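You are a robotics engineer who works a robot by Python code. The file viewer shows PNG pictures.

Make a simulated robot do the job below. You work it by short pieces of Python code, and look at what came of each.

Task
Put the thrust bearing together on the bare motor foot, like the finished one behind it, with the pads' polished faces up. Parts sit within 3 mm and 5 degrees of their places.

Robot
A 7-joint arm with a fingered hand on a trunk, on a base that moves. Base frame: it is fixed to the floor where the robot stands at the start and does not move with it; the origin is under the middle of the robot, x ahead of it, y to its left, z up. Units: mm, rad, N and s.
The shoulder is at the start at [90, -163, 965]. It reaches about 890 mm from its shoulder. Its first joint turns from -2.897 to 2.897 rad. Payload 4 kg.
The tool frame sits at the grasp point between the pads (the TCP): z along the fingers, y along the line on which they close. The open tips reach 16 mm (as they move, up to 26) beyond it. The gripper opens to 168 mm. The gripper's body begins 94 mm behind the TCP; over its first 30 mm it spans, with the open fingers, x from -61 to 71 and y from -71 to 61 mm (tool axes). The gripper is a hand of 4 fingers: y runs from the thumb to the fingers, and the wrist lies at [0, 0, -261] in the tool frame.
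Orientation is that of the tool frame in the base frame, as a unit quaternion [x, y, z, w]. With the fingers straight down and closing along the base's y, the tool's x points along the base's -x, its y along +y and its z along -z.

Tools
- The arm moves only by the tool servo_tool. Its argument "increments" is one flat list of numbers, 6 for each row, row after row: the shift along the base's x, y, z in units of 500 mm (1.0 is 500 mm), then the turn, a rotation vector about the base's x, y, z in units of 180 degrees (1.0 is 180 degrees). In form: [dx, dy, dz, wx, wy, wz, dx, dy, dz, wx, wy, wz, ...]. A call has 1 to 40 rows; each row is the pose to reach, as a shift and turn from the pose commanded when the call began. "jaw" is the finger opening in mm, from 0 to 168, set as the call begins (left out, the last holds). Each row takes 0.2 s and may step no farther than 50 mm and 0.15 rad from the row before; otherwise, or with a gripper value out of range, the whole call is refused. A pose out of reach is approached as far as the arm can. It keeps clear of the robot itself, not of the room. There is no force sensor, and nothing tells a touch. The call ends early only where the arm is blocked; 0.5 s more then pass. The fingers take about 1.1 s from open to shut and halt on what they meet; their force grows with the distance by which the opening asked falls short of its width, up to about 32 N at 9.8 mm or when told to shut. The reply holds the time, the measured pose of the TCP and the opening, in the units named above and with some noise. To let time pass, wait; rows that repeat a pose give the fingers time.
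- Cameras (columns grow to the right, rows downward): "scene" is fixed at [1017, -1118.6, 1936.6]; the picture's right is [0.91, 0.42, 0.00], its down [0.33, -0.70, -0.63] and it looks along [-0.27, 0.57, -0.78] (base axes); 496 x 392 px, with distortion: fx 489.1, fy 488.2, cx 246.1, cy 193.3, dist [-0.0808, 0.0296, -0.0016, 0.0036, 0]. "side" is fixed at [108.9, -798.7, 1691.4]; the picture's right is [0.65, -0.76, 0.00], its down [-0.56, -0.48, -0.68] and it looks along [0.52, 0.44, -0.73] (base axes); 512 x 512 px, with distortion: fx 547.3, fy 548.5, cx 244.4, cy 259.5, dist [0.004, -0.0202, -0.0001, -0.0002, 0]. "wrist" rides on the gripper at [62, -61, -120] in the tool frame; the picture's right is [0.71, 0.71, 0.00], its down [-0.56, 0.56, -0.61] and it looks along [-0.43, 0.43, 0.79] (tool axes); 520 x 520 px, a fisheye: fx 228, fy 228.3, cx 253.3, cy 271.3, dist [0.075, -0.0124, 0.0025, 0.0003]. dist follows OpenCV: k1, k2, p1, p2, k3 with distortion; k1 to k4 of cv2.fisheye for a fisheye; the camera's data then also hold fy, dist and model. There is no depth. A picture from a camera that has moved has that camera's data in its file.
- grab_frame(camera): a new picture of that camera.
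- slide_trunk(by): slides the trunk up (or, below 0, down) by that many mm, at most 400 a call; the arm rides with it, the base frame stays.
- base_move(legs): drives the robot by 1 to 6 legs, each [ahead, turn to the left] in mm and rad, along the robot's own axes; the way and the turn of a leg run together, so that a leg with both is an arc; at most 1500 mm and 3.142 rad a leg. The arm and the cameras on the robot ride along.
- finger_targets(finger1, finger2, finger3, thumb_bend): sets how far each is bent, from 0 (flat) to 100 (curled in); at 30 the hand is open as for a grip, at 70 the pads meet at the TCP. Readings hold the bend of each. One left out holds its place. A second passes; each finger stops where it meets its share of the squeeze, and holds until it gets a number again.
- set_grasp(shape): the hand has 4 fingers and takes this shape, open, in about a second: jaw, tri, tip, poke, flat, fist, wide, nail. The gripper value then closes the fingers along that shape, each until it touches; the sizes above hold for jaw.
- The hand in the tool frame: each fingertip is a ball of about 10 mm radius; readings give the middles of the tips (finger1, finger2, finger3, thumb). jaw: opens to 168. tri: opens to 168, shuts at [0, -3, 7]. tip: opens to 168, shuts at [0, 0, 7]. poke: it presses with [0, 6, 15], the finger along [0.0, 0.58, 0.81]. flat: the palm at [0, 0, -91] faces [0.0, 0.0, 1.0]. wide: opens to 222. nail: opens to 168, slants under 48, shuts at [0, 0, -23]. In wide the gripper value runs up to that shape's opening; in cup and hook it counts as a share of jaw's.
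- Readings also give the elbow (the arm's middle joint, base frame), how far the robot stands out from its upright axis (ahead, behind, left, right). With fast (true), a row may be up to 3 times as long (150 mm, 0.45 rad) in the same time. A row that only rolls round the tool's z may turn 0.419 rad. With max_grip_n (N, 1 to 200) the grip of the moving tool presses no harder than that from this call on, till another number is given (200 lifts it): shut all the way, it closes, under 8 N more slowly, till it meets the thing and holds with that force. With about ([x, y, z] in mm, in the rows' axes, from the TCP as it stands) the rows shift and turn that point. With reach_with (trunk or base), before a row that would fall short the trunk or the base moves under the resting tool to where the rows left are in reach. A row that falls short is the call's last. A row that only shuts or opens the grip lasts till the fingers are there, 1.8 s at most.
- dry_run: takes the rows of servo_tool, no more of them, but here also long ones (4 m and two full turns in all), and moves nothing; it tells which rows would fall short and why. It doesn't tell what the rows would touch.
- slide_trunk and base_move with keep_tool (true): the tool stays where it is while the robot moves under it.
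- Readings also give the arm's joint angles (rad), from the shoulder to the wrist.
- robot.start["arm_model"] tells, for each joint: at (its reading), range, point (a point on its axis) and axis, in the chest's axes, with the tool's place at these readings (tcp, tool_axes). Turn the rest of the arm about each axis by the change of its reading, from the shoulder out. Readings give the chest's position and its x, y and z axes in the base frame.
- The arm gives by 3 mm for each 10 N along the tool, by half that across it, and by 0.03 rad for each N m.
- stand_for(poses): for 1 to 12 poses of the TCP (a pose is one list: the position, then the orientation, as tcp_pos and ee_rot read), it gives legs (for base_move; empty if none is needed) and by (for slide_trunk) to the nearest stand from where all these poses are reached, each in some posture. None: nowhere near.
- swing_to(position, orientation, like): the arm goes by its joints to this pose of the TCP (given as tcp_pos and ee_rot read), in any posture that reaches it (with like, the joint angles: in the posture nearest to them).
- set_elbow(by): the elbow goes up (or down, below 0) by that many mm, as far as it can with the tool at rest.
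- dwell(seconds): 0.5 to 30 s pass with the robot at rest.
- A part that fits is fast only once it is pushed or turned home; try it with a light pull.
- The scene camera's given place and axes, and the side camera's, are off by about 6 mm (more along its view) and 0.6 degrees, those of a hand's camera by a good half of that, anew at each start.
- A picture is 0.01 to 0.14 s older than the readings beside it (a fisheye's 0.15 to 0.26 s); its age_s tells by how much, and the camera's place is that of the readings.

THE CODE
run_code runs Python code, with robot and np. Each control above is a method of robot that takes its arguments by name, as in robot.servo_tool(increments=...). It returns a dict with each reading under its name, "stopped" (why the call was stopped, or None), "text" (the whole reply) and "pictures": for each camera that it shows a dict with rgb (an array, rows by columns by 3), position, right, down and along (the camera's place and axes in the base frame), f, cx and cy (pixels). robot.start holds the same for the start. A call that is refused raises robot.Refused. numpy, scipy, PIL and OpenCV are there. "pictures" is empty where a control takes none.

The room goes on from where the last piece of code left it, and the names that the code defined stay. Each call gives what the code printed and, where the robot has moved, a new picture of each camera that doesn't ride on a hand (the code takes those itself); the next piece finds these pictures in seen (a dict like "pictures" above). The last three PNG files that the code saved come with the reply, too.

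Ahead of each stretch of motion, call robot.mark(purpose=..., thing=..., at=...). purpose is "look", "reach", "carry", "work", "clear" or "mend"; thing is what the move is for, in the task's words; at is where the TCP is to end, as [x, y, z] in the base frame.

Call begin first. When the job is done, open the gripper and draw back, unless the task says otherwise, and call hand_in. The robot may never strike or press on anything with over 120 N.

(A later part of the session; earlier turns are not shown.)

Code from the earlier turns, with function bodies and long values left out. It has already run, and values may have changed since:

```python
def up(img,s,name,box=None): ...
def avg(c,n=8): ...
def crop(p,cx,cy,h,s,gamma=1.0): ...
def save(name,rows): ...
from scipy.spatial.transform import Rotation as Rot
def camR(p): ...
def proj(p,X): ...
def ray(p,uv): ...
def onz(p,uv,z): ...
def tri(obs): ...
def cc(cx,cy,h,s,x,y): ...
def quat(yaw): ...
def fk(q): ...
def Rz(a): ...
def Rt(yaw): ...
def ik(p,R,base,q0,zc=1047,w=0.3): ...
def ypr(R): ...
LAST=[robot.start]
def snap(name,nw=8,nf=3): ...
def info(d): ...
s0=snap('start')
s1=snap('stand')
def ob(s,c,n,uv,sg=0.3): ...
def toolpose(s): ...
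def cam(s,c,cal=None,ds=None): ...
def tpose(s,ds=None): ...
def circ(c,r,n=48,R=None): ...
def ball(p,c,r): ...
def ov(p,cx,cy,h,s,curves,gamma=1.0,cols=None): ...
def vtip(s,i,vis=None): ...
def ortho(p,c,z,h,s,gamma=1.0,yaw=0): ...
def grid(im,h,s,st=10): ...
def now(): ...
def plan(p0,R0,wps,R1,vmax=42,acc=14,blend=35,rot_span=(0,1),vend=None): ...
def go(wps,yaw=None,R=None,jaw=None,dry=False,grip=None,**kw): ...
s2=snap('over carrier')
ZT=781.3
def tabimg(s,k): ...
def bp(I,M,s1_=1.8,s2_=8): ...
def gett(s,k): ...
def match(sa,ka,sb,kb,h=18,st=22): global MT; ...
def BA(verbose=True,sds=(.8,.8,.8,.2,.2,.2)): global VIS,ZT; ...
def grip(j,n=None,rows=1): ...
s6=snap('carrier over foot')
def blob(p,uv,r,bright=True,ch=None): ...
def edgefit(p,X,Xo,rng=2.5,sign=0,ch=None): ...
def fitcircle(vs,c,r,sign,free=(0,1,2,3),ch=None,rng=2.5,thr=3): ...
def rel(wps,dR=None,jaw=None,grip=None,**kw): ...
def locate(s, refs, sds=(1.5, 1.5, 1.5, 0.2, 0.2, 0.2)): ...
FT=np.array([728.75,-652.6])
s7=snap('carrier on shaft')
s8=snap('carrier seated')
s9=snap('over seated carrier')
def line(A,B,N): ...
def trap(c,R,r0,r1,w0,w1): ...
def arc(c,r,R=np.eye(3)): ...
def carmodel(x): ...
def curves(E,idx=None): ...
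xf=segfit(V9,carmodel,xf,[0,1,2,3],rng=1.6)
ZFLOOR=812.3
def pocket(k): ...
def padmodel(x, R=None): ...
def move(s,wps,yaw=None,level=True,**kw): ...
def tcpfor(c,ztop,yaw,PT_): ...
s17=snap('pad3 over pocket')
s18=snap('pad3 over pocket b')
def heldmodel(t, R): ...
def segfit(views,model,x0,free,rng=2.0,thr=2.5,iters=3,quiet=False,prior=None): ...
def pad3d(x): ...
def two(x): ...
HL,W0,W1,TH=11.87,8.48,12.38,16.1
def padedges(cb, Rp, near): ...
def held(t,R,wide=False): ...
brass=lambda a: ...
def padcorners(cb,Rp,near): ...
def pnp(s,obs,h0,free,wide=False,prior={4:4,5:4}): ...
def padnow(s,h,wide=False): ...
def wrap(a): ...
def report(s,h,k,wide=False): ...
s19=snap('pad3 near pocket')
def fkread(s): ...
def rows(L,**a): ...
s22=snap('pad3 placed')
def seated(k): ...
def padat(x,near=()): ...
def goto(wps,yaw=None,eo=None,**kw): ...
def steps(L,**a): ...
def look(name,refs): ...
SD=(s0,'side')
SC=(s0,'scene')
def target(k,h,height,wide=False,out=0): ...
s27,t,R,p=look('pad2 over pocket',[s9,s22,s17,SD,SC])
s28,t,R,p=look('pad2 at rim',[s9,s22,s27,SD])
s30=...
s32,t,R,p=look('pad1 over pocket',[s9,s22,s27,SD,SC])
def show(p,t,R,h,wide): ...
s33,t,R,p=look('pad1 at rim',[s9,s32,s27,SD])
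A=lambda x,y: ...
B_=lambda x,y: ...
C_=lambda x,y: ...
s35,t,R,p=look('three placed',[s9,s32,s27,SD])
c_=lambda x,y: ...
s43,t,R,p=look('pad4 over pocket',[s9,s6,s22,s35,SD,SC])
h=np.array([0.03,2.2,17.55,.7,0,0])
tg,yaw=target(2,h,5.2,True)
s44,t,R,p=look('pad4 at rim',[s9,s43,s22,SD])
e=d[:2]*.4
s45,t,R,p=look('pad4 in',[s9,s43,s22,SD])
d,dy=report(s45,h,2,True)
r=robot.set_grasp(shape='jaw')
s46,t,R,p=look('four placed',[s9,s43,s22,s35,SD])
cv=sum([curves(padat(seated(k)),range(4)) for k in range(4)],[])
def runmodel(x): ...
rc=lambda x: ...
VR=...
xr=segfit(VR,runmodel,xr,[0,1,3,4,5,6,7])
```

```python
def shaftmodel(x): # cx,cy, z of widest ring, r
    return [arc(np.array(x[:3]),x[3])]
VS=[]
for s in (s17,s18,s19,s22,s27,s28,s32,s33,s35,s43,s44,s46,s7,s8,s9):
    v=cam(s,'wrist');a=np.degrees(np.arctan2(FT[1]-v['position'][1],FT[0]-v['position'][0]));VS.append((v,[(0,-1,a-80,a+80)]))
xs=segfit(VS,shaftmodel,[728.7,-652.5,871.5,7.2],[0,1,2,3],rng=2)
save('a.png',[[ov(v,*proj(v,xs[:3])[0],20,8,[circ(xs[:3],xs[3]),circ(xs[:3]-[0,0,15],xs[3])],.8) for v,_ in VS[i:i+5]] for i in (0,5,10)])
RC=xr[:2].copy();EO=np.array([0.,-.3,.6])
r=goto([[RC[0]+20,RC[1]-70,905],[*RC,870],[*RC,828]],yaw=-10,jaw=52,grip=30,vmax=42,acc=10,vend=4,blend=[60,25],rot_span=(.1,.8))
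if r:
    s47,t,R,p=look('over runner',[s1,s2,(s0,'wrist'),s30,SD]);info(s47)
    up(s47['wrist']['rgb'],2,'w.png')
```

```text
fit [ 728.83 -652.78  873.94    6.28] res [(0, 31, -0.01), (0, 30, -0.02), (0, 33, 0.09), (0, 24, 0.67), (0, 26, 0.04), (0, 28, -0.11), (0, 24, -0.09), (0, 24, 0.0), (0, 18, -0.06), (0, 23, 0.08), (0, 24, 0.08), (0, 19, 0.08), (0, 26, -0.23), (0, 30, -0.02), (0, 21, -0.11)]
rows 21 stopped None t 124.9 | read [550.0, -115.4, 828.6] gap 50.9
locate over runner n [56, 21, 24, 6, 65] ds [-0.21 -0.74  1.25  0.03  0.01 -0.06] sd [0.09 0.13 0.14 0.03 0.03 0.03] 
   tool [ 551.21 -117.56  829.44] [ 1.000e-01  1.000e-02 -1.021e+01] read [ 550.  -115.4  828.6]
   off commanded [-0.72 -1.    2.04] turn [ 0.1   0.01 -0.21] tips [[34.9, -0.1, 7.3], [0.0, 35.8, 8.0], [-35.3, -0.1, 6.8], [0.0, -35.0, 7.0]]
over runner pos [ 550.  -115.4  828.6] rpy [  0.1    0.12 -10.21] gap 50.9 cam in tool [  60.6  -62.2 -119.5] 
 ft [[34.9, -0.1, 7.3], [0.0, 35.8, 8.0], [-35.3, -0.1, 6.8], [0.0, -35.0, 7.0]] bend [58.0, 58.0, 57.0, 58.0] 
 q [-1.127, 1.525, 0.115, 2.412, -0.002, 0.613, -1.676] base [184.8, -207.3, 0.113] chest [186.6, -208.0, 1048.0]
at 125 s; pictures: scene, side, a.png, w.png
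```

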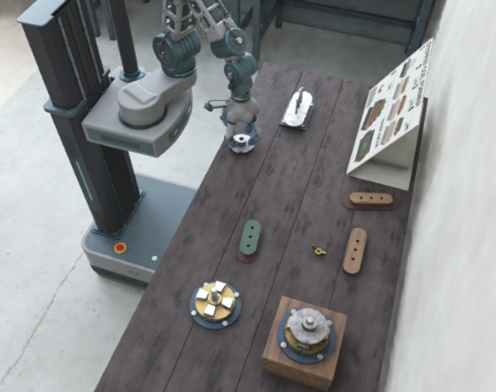

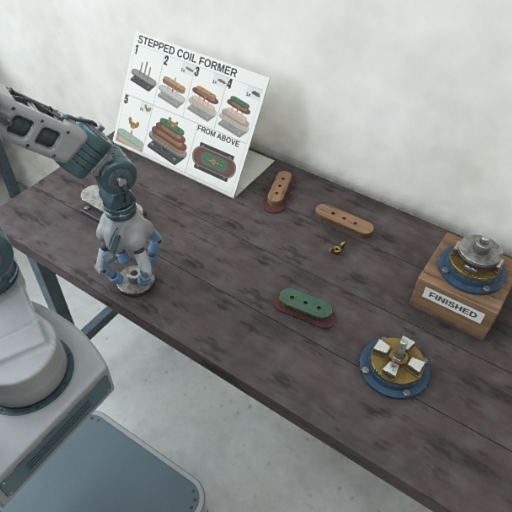

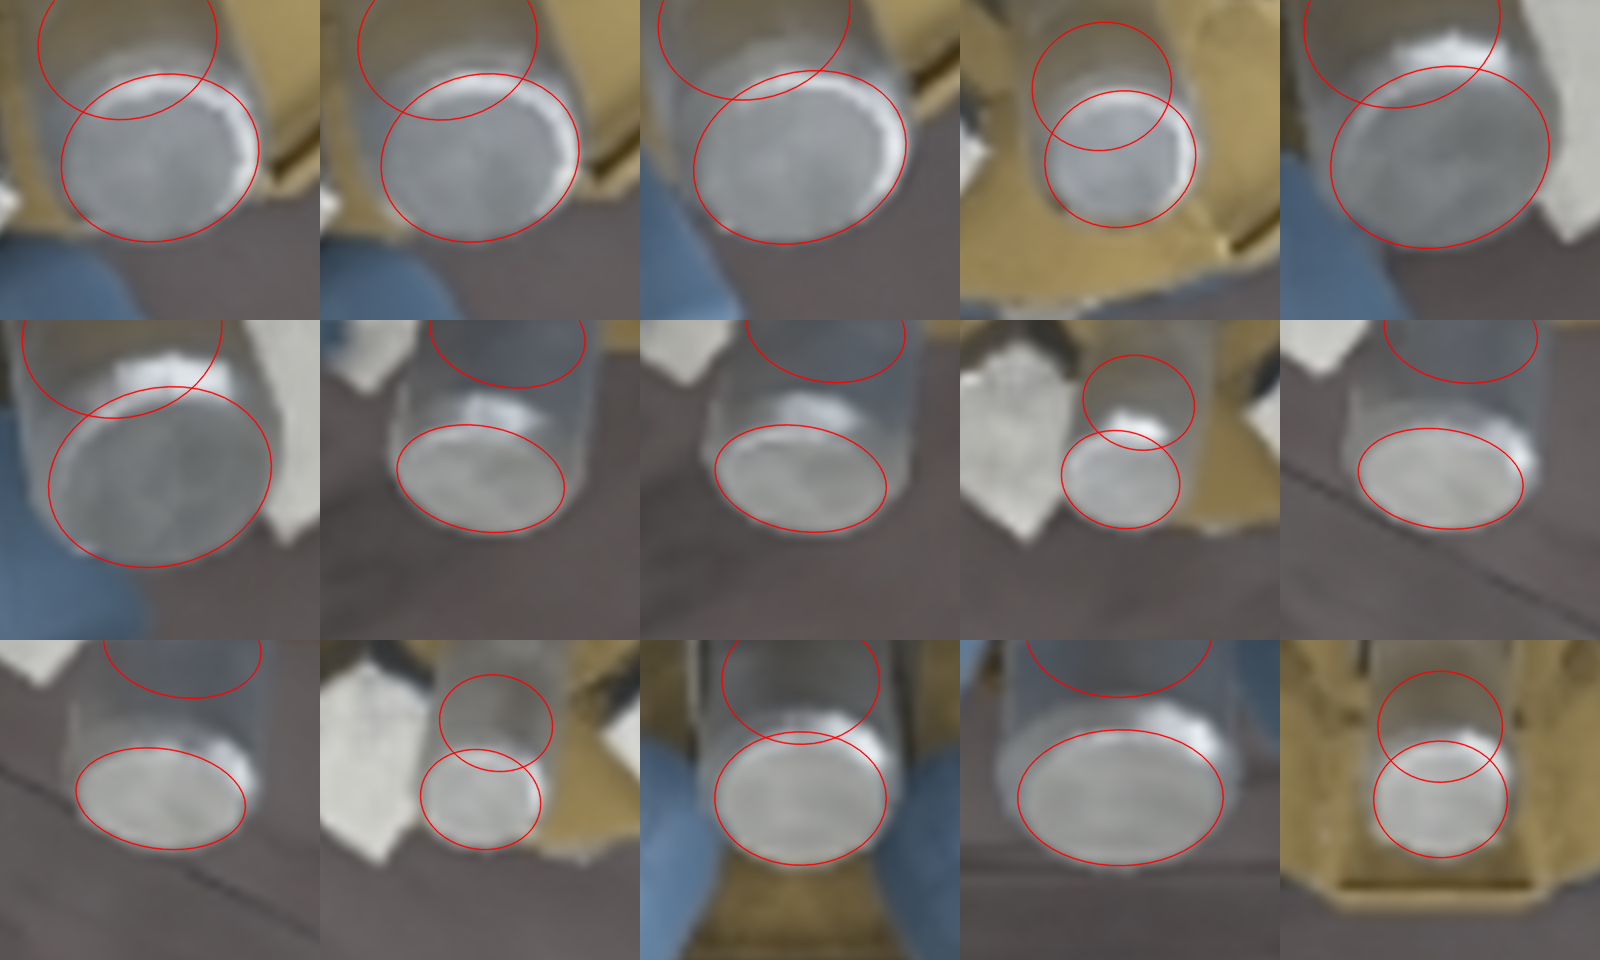

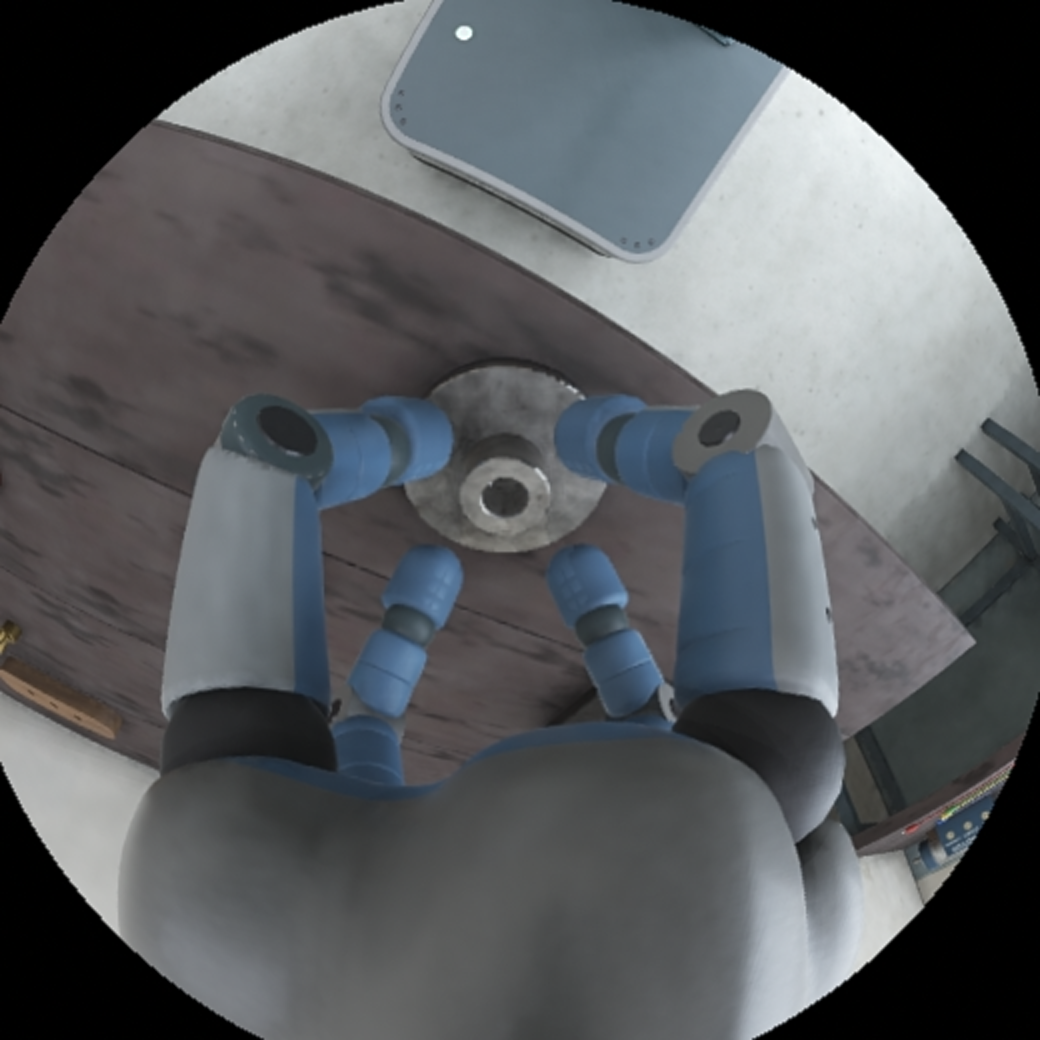

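```python
a0=np.degrees(np.arctan2(RC[1]-p['position'][1],RC[0]-p['position'][0]))
VR2=VR+[(p,[(0,-1,a0-50,a0+50),(0,-1,a0+150,a0+210),(1,-1,a0+110,a0+250),(2,1,0,360)])]
xr=segfit(VR2,runmodel,xr,[0,1,3,4,5,6,7])
xr1=segfit(VR2[-1:],runmodel,xr,[0,1,6,7])
im=ov(p,252,232,56,7,rc(xr1),.8)
robot.mark(purpose='reach',thing='runner of the thrust bearing',at=[552,-117,813])
EO=np.array([-.4,-.7,1.3])
goto([[xr1[0],xr1[1],813]],vmax=6,acc=3,vend=2)
s48,t,R,p=look('at runner',[s47,s1,SD])
pin=R.T@(np.r_[xr1[:2],ZT+xr1[5]]-t);print('hub top in tool',pin)
if -4<pin[2]<1.5 and np.abs(pin[:2]).max()<3:
    grip(0,30)
    s49,t,R,p=look('runner gripped',[s47,s48,SD])
    save('a.png',[[im,ov(p,252,245,56,7,rc(xr1),.8)]])
```

```text
fit [ 552.12 -116.7   782.25   12.69   40.75   32.51   15.38    8.01] res [(0, 96, -0.01), (1, 13, -0.19), (2, 19, 0.38), (0, 102, -0.03), (1, 14, -0.29), (2, 20, 0.18), (0, 67, -0.12), (1, 9, -0.09), (2, 13, 0.29), (0, 94, -0.11), (2, 19, 0.29), (0, 73, 0.11), (0, 80, -0.02), (0, 61, 0.07), (1, 52, 0.01), (2, 64, -0.18)]
fit [ 552.13 -116.61  782.25   12.69   40.75   32.51   15.39    8.11] res [(0, 80, 0.02), (0, 61, -0.01), (1, 52, -0.05), (2, 66, 0.01)]
rows 5 stopped None t 126.3 | read [549.7, -116.0, 812.2] gap 50.9
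locate at runner n [71, 47, 50] ds [1.2  0.37 0.41 0.01 0.04 0.  ] sd [0.07 0.11 0.09 0.03 0.03 0.03] 
   tool [ 551.4  -117.39  812.22] [  0.04  -0.02 -10.26] read [ 549.7 -116.   812.2]
   off commanded [-1.13 -1.48  0.52] turn [ 0.04 -0.02 -0.26] tips [[34.9, -0.1, 7.3], [0.0, 35.8, 8.0], [-35.3, -0.1, 6.8], [0.0, -35.0, 7.0]]
hub top in tool [-0.58042392  0.89876607 -2.53813482]
grip None 127.6 [549.7, -116.2, 811.9] gap 24.9 [[22.5, -0.1, 6.4], [0.1, 24.4, 5.7], [-23.4, 0.4, 7.8], [0.0, -20.8, 6.7]] [64.0, 63.0, 64.0, 65.0]
locate runner gripped n [73, 77, 52] ds [ 0.63  0.65  0.78 -0.   -0.02  0.02] sd [0.05 0.09 0.06 0.02 0.02 0.02] 
   tool [ 550.85 -117.28  812.35] [  0.03  -0.05 -10.21] read [ 549.7 -116.2  811.9]
   off commanded [-1.68 -1.37  0.65] turn [ 0.03 -0.05 -0.21] tips [[22.5, -0.1, 6.4], [0.1, 24.4, 5.7], [-23.4, 0.4, 7.8], [0.0, -20.8, 6.7]]
at 128 s; pictures: scene, side, a.png
```

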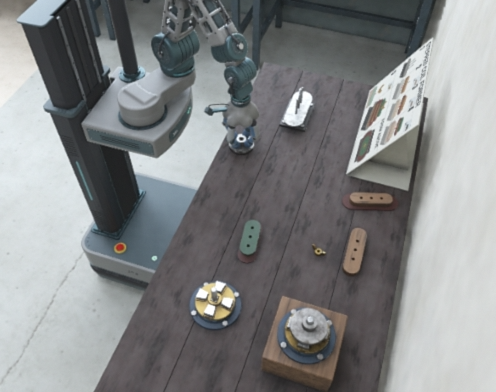

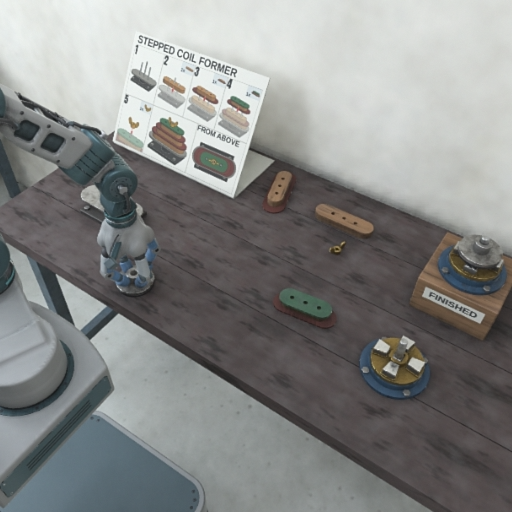

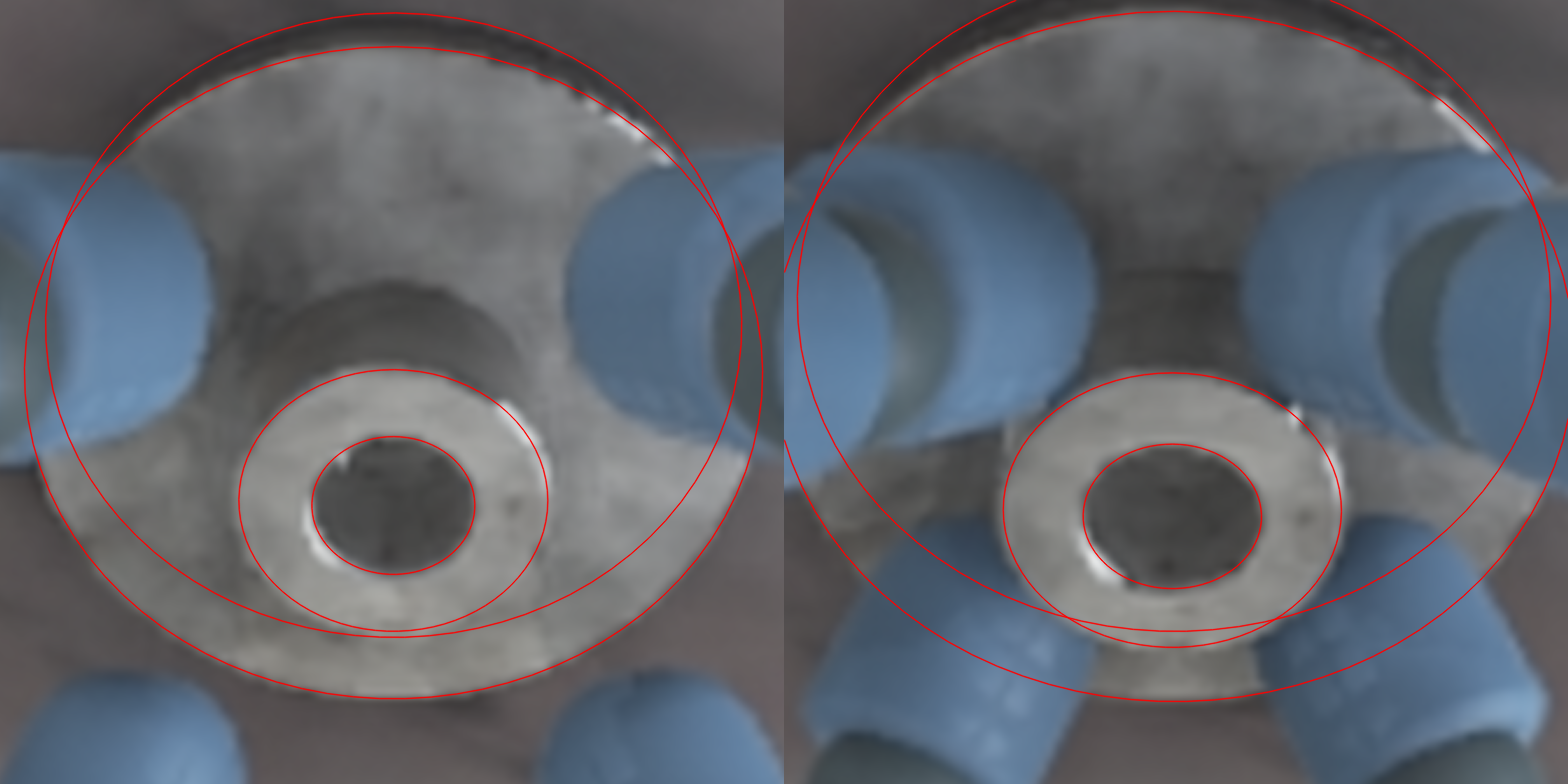

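```python
def heldrun(t,R):
    def pose(x): return t+R@x[:3],R@Rt(0).T@Rot.from_euler('YX',[x[3],x[4]],degrees=True).as_matrix()
    def m(x):
        c,Rp=pose(x);u=Rp[:,2];return [arc(c+u*xr1[3],xr1[4],Rp),arc(c+u*xr1[5],xr1[6],Rp),arc(c+u*xr1[5],xr1[7],Rp),arc(c,xr1[4],Rp)]
    m.pose=pose;return m
RE=[(0,-1,185,265),(1,-1,205,245),(2,1,0,360)]
g=segfit([(p,RE)],heldrun(t,R),np.r_[R.T@(np.r_[xr1[:2],ZT]-t),0,0],[0,1]);g49=g.copy()
SH=xs[:3].copy();yaw=-25
tg=np.r_[SH[:2],SH[2]+7]-Rt(yaw)@g[:3]
robot.mark(purpose='carry',thing='runner of the thrust bearing',at=[729,-653,858])
EO=np.array([0.,-.4,-.3])
goto([[t[0],t[1],930],[tg[0],tg[1],935],tg],yaw=yaw,vmax=32,acc=5,vend=2.5,blend=[80,20],rot_span=(.1,.8))
s50,t,R,p=look('runner over shaft',[s9,s6,s46,s35,SD,SC])
g=segfit([(p,RE)],heldrun(t,R),g,[0,1,3,4],prior={3:1,4:1})
c,Rp=heldrun(t,R).pose(g);print('runner bottom - shaft tip',(c-SH).round(2),'axis',Rp[:,2].round(4))
rcv=lambda t,R,g:[e(np.linspace(0,360,80))[0] for e in heldrun(t,R)(g)]
save('a.png',[[crop(s49['wrist'],252,235,70,6,.8),ov(p,252,235,70,6,rcv(t,R,g),.8)]])
```

```text
fit [-1.07  0.79 30.1   0.    0.  ] res [(0, 89, -0.17), (1, 17, 0.02), (2, 70, 0.1)]
rows 30 stopped None t 135.0 | read [725.7, -652.2, 911.5] gap 24.6
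locate runner over shaft n [133, 191, 125, 71, 117, 141] ds [ 0.47  1.08  0.01 -0.02 -0.07 -0.04] sd [0.04 0.04 0.03 0.01 0.02 0.  ] 
   tool [ 727.37 -652.05  910.95] [  0.03  -0.29 -25.07] read [ 725.7 -652.2  911.5]
   off commanded [-0.15  0.6  -0.39] turn [ 0.03 -0.29 -0.07] tips [[20.9, -0.4, 6.0], [-0.5, 22.7, 5.8], [-22.1, -0.6, 6.7], [-0.1, -20.3, 6.0]]
fit [ 0.58  0.91 30.1   3.2  -1.54] res [(0, 89, -0.08), (1, 17, -0.94), (2, 69, -0.06)]
runner bottom - shaft tip [-1.46  1.75  6.91] axis [0.0572 0.0024 0.9984]
at 135 s; pictures: scene, side, a.png
```

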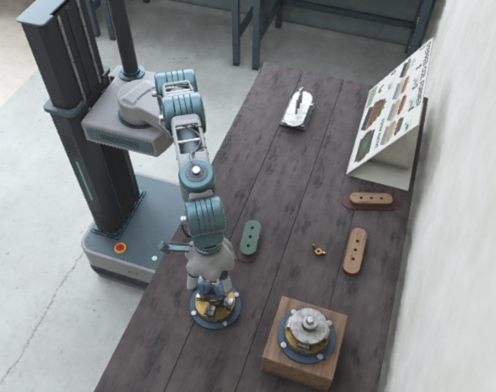

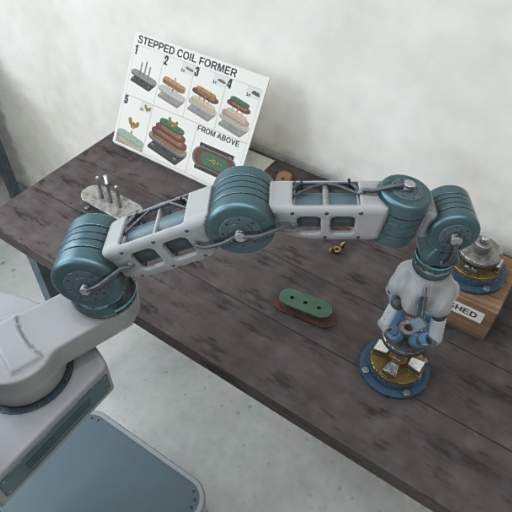

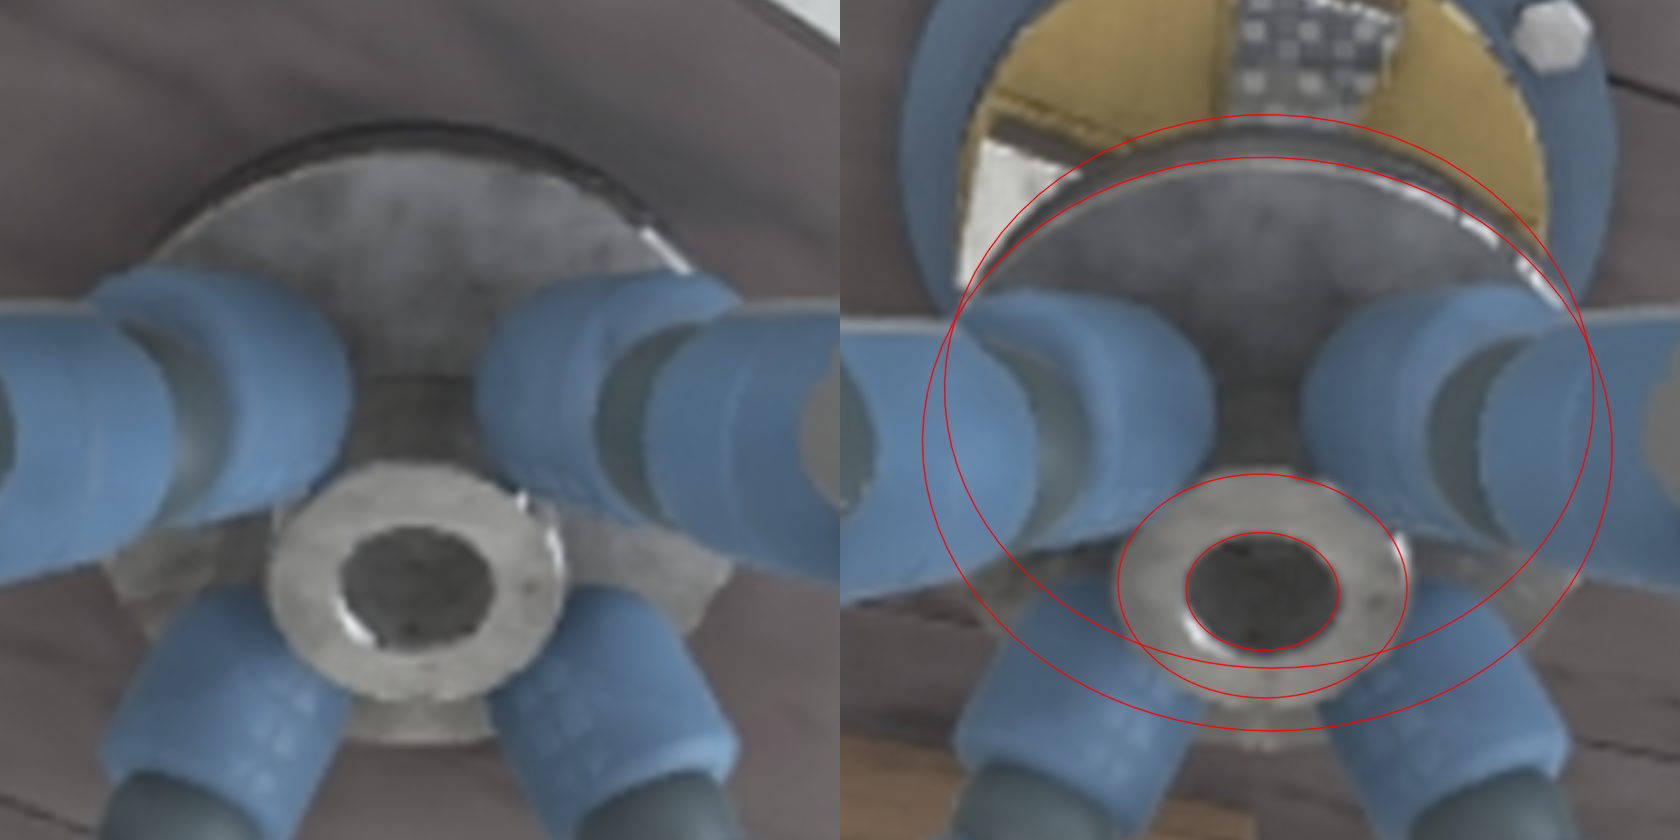

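```python
t9,R9=tpose(s49);p9=cam(s49,'wrist')
def heldrun2(t,R):
    def pose(x): return t+R@x[:3],R@Rt(0).T@Rot.from_euler('YX',[x[3],x[4]],degrees=True).as_matrix()
    def m(x):
        c,Rp=pose(x);u=Rp[:,2];return [arc(c+u*xr1[3],x[5],Rp),arc(c+u*xr1[5],x[6],Rp),arc(c+u*xr1[5],x[7],Rp),arc(c+u*x[8],x[5],Rp)]
    m.pose=pose;return m
sat=lambda a:a[...,0]-a[...,2]
RE2=[(0,-1,33,57),(0,-1,105,122),(0,-1,-32,-15),(1,-1,205,245),(1,-1,-10,25,sat,2),(1,-1,65,100,sat,2),(2,1,0,360)]
gA=segfit([(p9,RE2)],heldrun2(t9,R9),np.r_[g49,40.75,15.6,8.1,1],[0,1,5,6,7])
gB=segfit([(p,RE2)],heldrun2(t,R),gA+np.r_[-.2,1,0,0,0,0,0,0,0],[0,1])
gC=segfit([(p,RE2)],heldrun2(t,R),gB,[0,1,2])
gD=segfit([(p,RE2)],heldrun2(t,R),gB,[0,1,2,3,4],prior={2:1,3:1,4:1})
for g_ in (gB,gC,gD):
    c,Rp=heldrun2(t,R).pose(g_);print('runner bottom - shaft tip',(c-SH).round(2),'axis',Rp[:,2].round(4))
cv2_=lambda t,R,g:[e(np.linspace(0,360,80))[0] for e in heldrun2(t,R)(g)]
save('a.png',[[ov(p9,252,235,64,6.5,cv2_(t9,R9,gA),.8),ov(p,252,235,64,6.5,cv2_(t,R,gB),.8)]])
save('b.png',[[ov(cam(s50,k),*proj(cam(s50,k),c+[0,0,15])[0],28,13,cv2_(t,R,gB),.8) for k in ('side','scene')]])
```

```text
fit [-1.33  1.06 30.1   0.    0.   40.48 15.86  8.17  1.  ] res [(0, 20, 0.17), (0, 14, -0.02), (0, 14, -0.33), (1, 18, 0.15), (1, 12, -0.23), (1, 11, -0.13), (2, 71, 0.01)]
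fit [-1.36  2.12 30.1   0.    0.   40.48 15.86  8.17  1.  ] res [(0, 20, 0.4), (0, 12, -0.72), (0, 12, -0.68), (1, 18, 0.0), (1, 13, 0.31), (1, 13, 0.28), (2, 70, 0.06)]
fit [-1.25  2.05 29.94  0.    0.   40.48 15.86  8.17  1.  ] res [(0, 20, 0.35), (0, 12, -0.66), (0, 11, -0.64), (1, 18, 0.03), (1, 13, 0.35), (1, 13, 0.34), (2, 71, 0.09)]
fit [-0.26  1.37 28.84  0.83 -0.21 40.48 15.86  8.17  1.  ] res [(0, 20, 0.01), (0, 12, -0.22), (0, 8, -0.31), (1, 18, -0.02), (1, 13, -0.08), (1, 13, 0.45), (2, 71, 0.14)]
runner bottom - shaft tip [0.81 2.03 6.92] axis [-0.0047  0.0017  1.    ]
runner bottom - shaft tip [0.68 2.01 7.07] axis [-0.0047  0.0017  1.    ]
runner bottom - shaft tip [-0.51  1.82  8.17] axis [ 0.0099 -0.001   1.    ]
at 135 s; pictures: a.png, b.png
```

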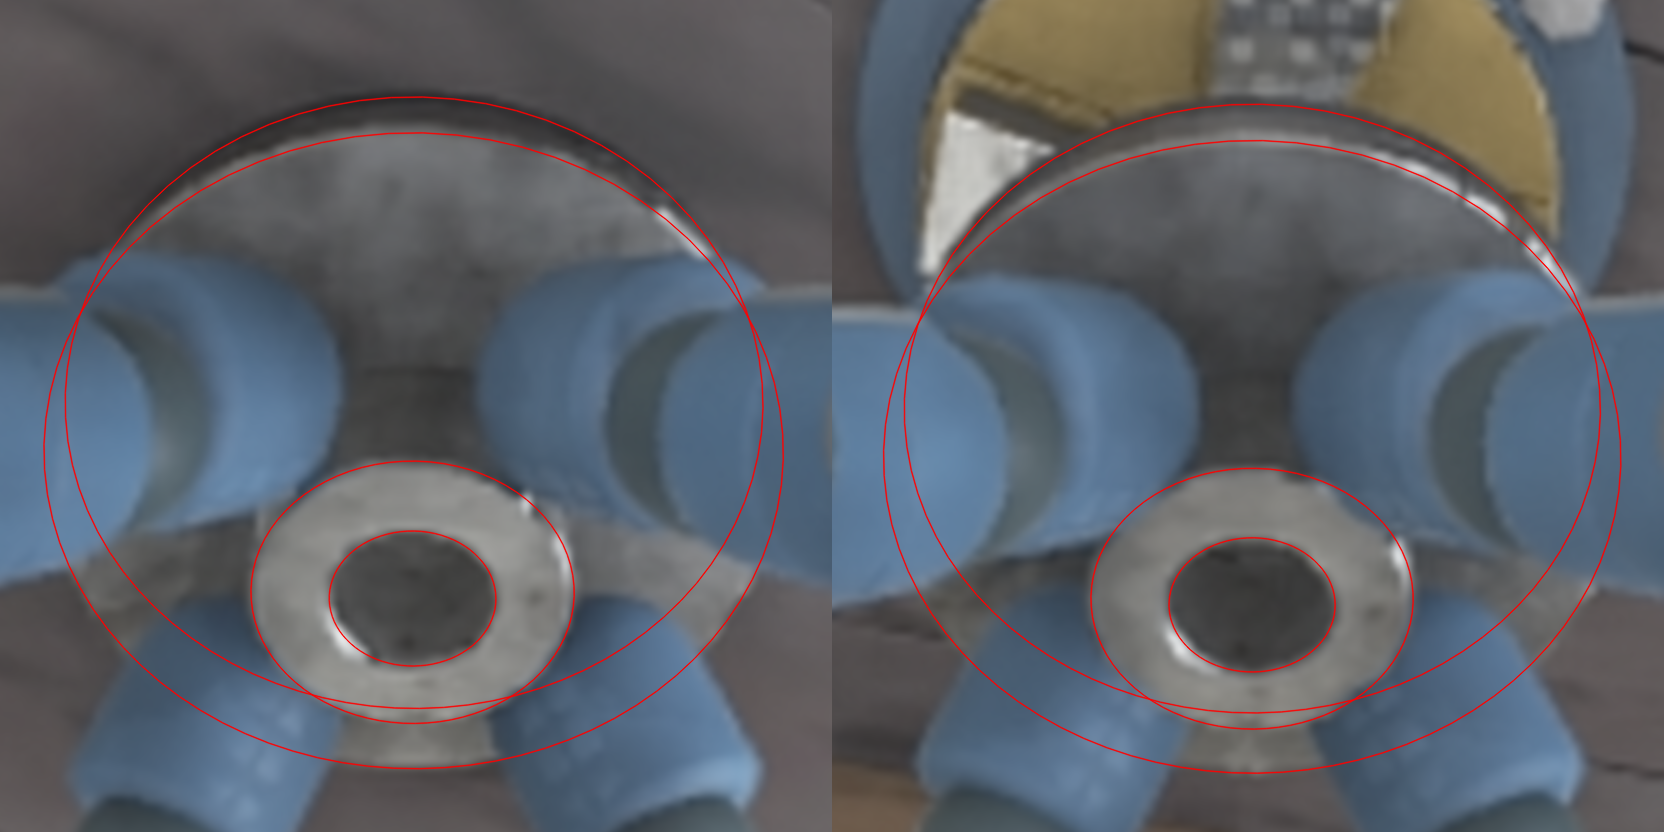

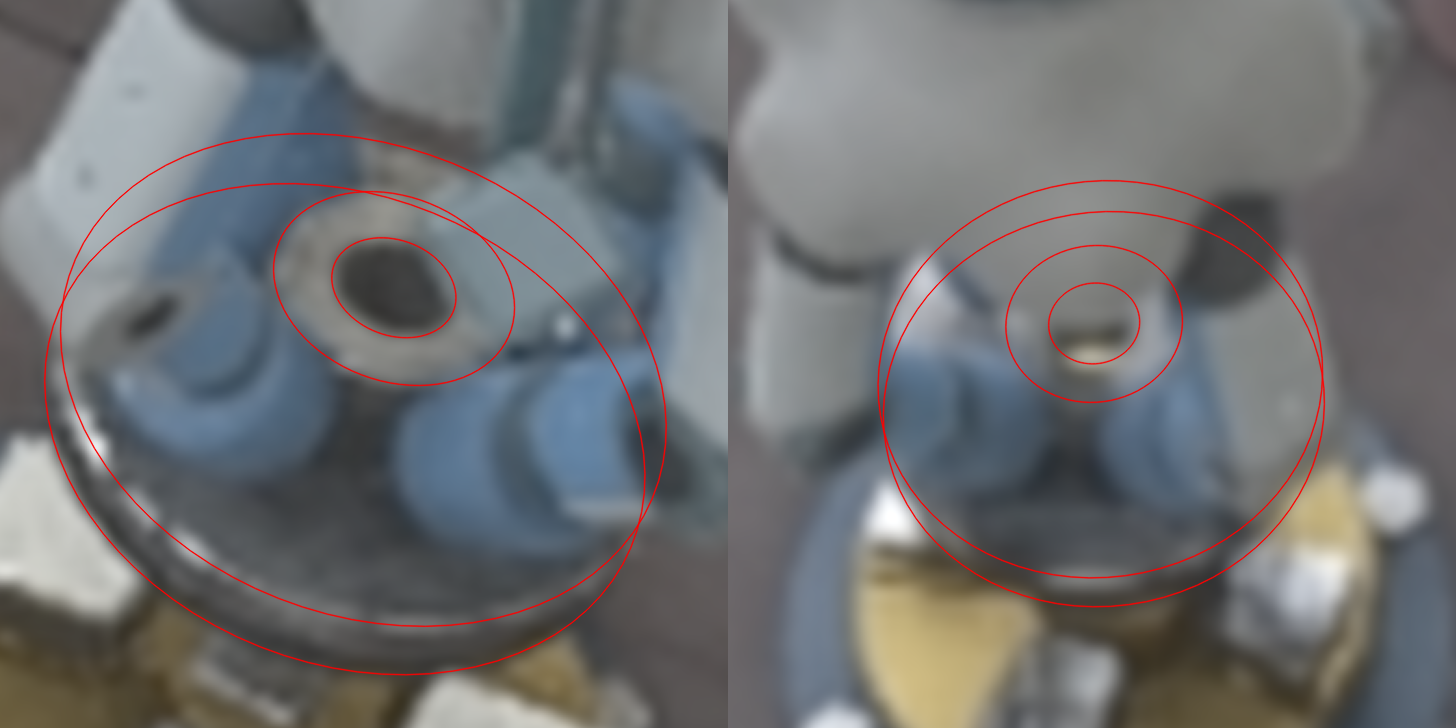

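```python
g=gB.copy();g[:3]=[-1.0,1.85,29.8]
steps([[-.3,-.8,-1.5],[-.45,-1.3,-3.5],[-.45,-1.3,-5.2]])
s51,t,R,p=look('runner at tip',[s9,s50,s46,SD])
gE=segfit([(p,RE2)],heldrun2(t,R),gB,[0,1])
c,Rp=heldrun2(t,R).pose(g);print('runner bottom - shaft tip',(c-SH).round(2))
```

```text
rows 3 stopped None t 136.1 | read [725.8, -652.8, 908.6] gap 24.7 [[20.9, -0.4, 6.0], [-0.5, 22.7, 5.8], [-22.1, -0.6, 6.7], [-0.1, -20.3, 6.0]]
locate runner at tip n [132, 274, 124, 108] ds [ 0.03  2.12 -0.51 -0.06 -0.05 -0.08] sd [0.04 0.04 0.03 0.01 0.01 0.  ] 
   tool [ 726.8  -653.45  906.68] [  0.05  -0.26 -25.04] read [ 725.8 -652.8  908.6]
   off commanded [-0.27  0.5   0.54] turn [ 0.05 -0.26 -0.04] tips [[20.9, -0.4, 6.0], [-0.5, 22.7, 5.8], [-22.1, -0.6, 6.7], [-0.1, -20.3, 6.0]]
fit [-1.33  2.17 30.1   0.    0.   40.48 15.86  8.17  1.  ] res [(0, 20, 0.55), (0, 12, -0.72), (0, 9, -0.58), (1, 17, 0.0), (1, 13, 0.21), (1, 13, 0.29), (2, 70, 0.1)]
runner bottom - shaft tip [-0.21  0.55  2.95]
at 136 s; pictures: scene, side
```

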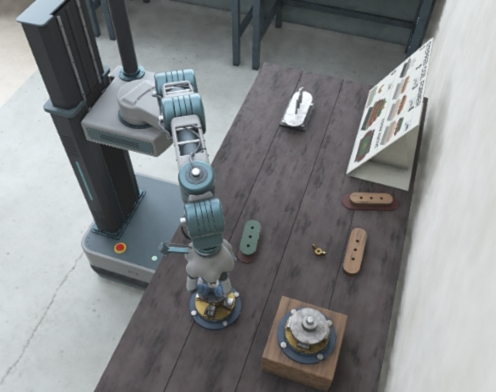

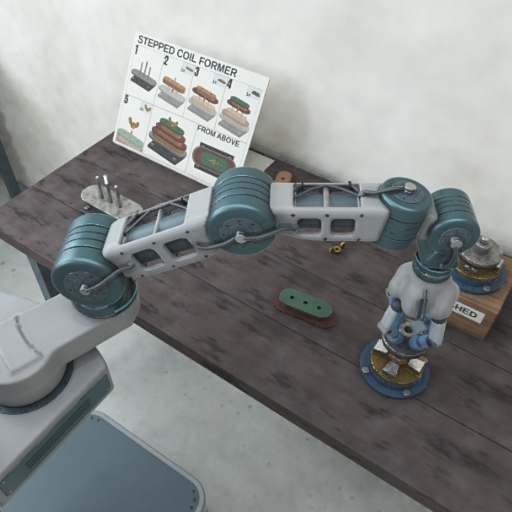

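```python
steps([[.1,-.35,-1.5],[.1,-.35,-3.5],[.1,-.35,-6],[.1,-.35,-9],[.1,-.35,-12]])
s52,t,R,p=look('runner entered',[s9,s50,s46,SD])
gE=segfit([(p,RE2)],heldrun2(t,R),gB,[0,1])
c,Rp=heldrun2(t,R).pose(g);print('runner bottom - shaft tip',(c-SH).round(2))
save('a.png',[[crop(s51['wrist'],252,235,64,6,.8),ov(p,252,235,64,6,cv2_(t,R,gB),.8)]])
```

```text
rows 5 stopped None t 137.7 | read [726.1, -654.9, 893.1] gap 24.9 [[20.9, -0.4, 6.0], [-0.5, 22.7, 5.8], [-22.1, -0.6, 6.7], [-0.1, -20.3, 6.0]]
locate runner entered n [124, 255, 126, 104] ds [ 0.45  1.17 -0.9  -0.05 -0.01 -0.13] sd [0.04 0.04 0.03 0.01 0.01 0.  ] 
   tool [ 726.97 -654.33  894.08] [  0.04  -0.31 -25.05] read [ 726.1 -654.9  893.1]
   off commanded [-0.2  -0.03 -0.06] turn [ 0.04 -0.31 -0.05] tips [[20.9, -0.4, 6.0], [-0.5, 22.7, 5.8], [-22.1, -0.6, 6.7], [-0.1, -20.3, 6.0]]
fit [-1.37  2.2  30.1   0.    0.   40.48 15.86  8.17  1.  ] res [(0, 20, -0.09), (0, 12, -1.04), (0, 8, -0.6), (1, 18, -0.12), (1, 12, -0.04), (1, 13, 0.42), (2, 70, 0.09)]
runner bottom - shaft tip [-0.02 -0.34 -9.65]
at 138 s; pictures: scene, side, a.png
```

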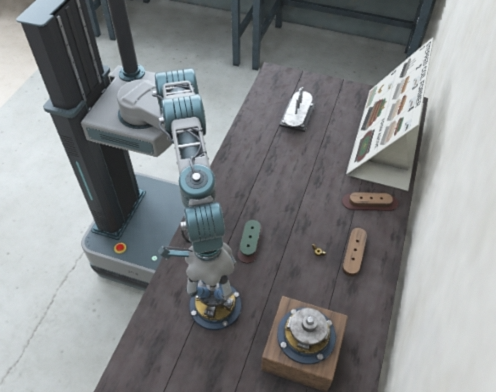

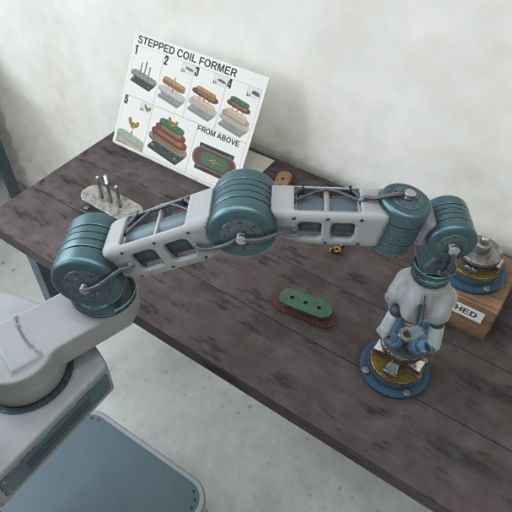

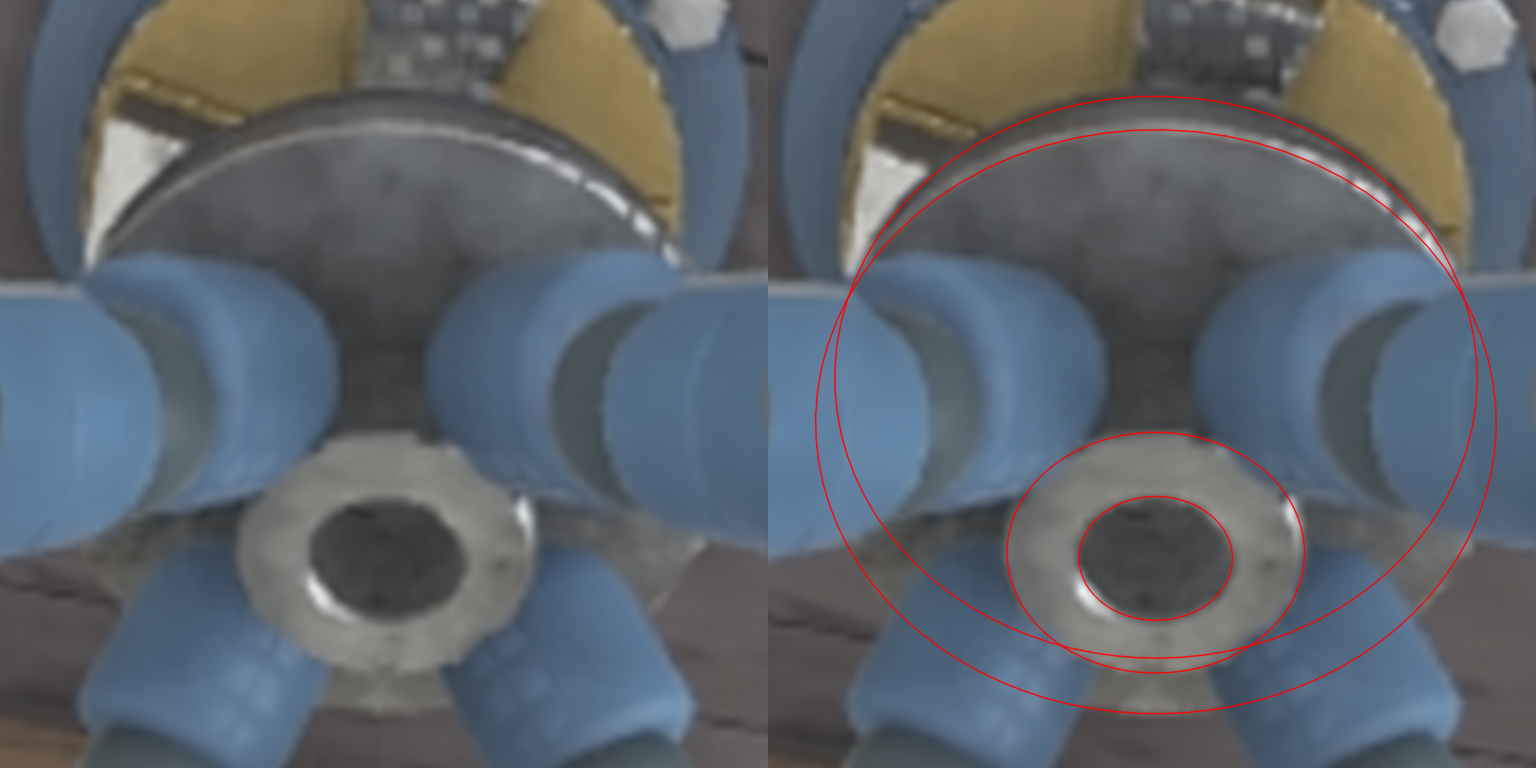

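```python
dz=ZFLOOR+TH-c[2]-.4;print(dz)
steps([[-.1,.15,z] for z in (-3,-8,-14,-20,-26,-30.5,dz+2.6,dz+1,dz)])
s53,t,R,p=look('runner down',[s9,s50,s46,s22,SD])
gE=segfit([(p,RE2)],heldrun2(t,R),gB,[0,1])
c,Rp=heldrun2(t,R).pose(g);print('runner bottom - shaft axis',(c-SH)[:2].round(2),'over pads',(c[2]-ZFLOOR-TH).round(2))
save('a.png',[[crop(s52['wrist'],252,235,80,5,.8),ov(p,252,235,80,5,cv2_(t,R,gB),.8)]])
```

```text
-36.29140495767742
rows 9 stopped None t 140.0 | read [725.0, -653.1, 860.0] gap 24.4 [[20.9, -0.4, 6.0], [-0.5, 22.7, 5.8], [-22.1, -0.6, 6.7], [0.5, -20.2, 7.1]]
locate runner down n [103, 205, 119, 79, 86] ds [ 1.28  1.91  0.52 -0.04 -0.02 -0.07] sd [0.03 0.04 0.03 0.01 0.01 0.01] 
   tool [ 727.03 -654.21  858.77] [ -0.33  -0.09 -25.53] read [ 725.  -653.1  860. ]
   off commanded [-0.04 -0.06  0.92] turn [-0.33 -0.09 -0.53] tips [[20.9, -0.4, 6.0], [-0.5, 22.7, 5.8], [-22.1, -0.6, 6.7], [0.5, -20.2, 7.1]]
fit [-1.08  2.14 30.1   0.    0.   40.48 15.86  8.17  1.  ] res [(0, 19, -0.43), (0, 12, -0.85), (0, 9, -0.63), (1, 18, -0.23), (1, 12, 0.07), (1, 13, 0.43), (2, 52, 0.08)]
runner bottom - shaft axis [-0.13 -0.36] over pads 0.56
at 140 s; pictures: scene, side, a.png
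```

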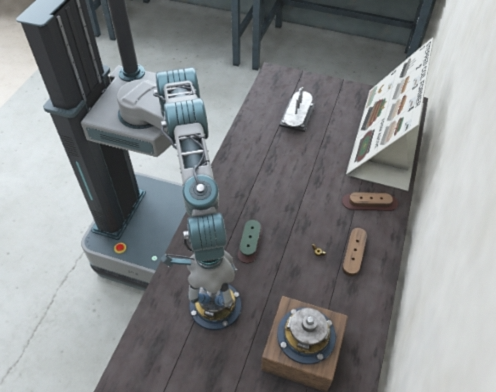

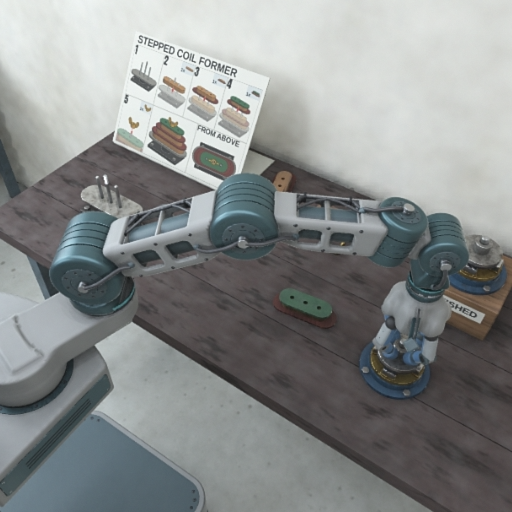

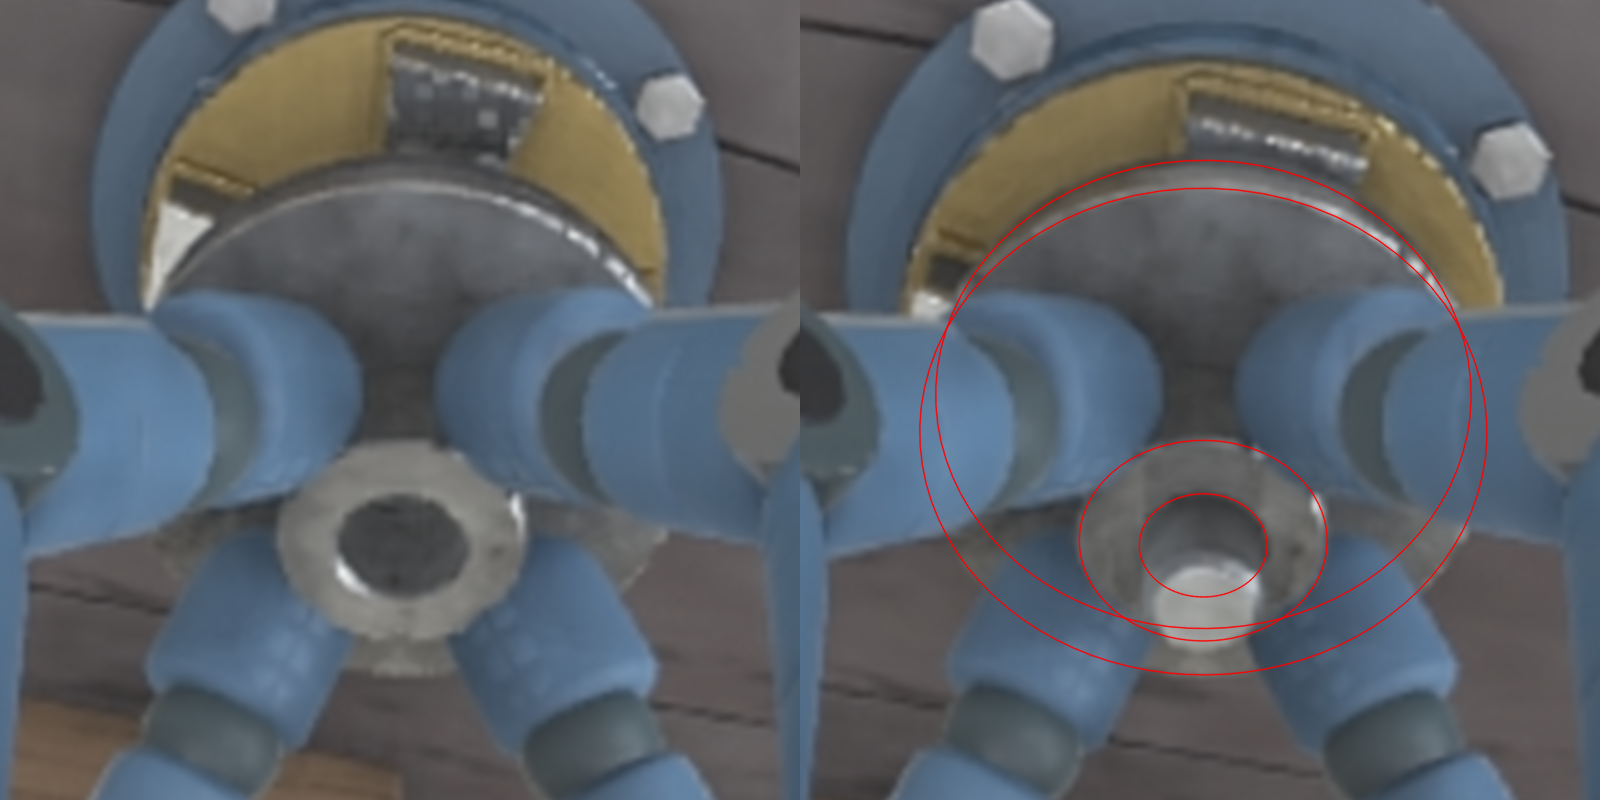

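```python
robot.mark(purpose='clear',thing='runner of the thrust bearing',at=[640,-600,975])
grip(70,200)
EO=np.zeros(3)
goto([[t[0],t[1],940],[640,-600,975]],jaw=120,vmax=30,acc=8,blend=40)
s54,t,R,p=look('done',[s9,s6,s46,s1,SD]);info(s54)
up(s54['wrist']['rgb'],2,'w.png')
s54b={k:avg(k,8) for k in ('scene','side')}
save('a.png',[[crop(s54b['scene'],215,300,34,10,.85),crop(s54b['scene'],308,333,40,8.5,.85)],[crop(s54b['side'],397,362,42.5,8,.85),crop(s54b['side'],474,263,42.5,8,.85)]])
```

```text
grip None 141.3 [725.3, -653.7, 859.1] gap 69.8 [[44.1, 0.0, 5.5], [0.0, 44.6, 7.6], [-45.3, -0.1, 7.1], [0.3, -44.5, 6.8]] [53.0, 53.0, 53.0, 54.0]
rows 10 stopped None t 143.7 | read [637.3, -600.2, 976.9] gap 120.7
locate done n [107, 95, 118, 56, 156] ds [ 1.66  0.41 -0.14 -0.2  -0.18 -0.08] sd [0.07 0.09 0.08 0.02 0.02 0.01] 
   tool [ 639.91 -599.78  975.76] [ -0.12  -0.36 -25.47] read [ 637.3 -600.2  976.9]
   off commanded [-0.09  0.22  0.76] turn [-0.12 -0.36 -0.47] tips [[68.5, 0.0, 7.5], [-0.6, 68.9, 5.9], [-68.5, 0.7, 7.0], [0.1, -68.8, 7.2]]
done pos [ 637.3 -600.2  976.9] rpy [ -0.17  -0.27 -25.54] gap 120.7 cam in tool [  60.6  -61.1 -119. ] 
 ft [[68.5, 0.0, 7.5], [-0.6, 68.9, 5.9], [-68.5, 0.7, 7.0], [0.1, -68.8, 7.2]] bend [42.0, 42.0, 42.0, 41.0] 
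 q [0.103, 1.072, 0.562, 1.164, -0.007, 1.412, -2.18] base [184.8, -207.4, 0.113] chest [187.2, -207.0, 1043.1]
at 144 s; pictures: scene, side, w.png, a.png
```

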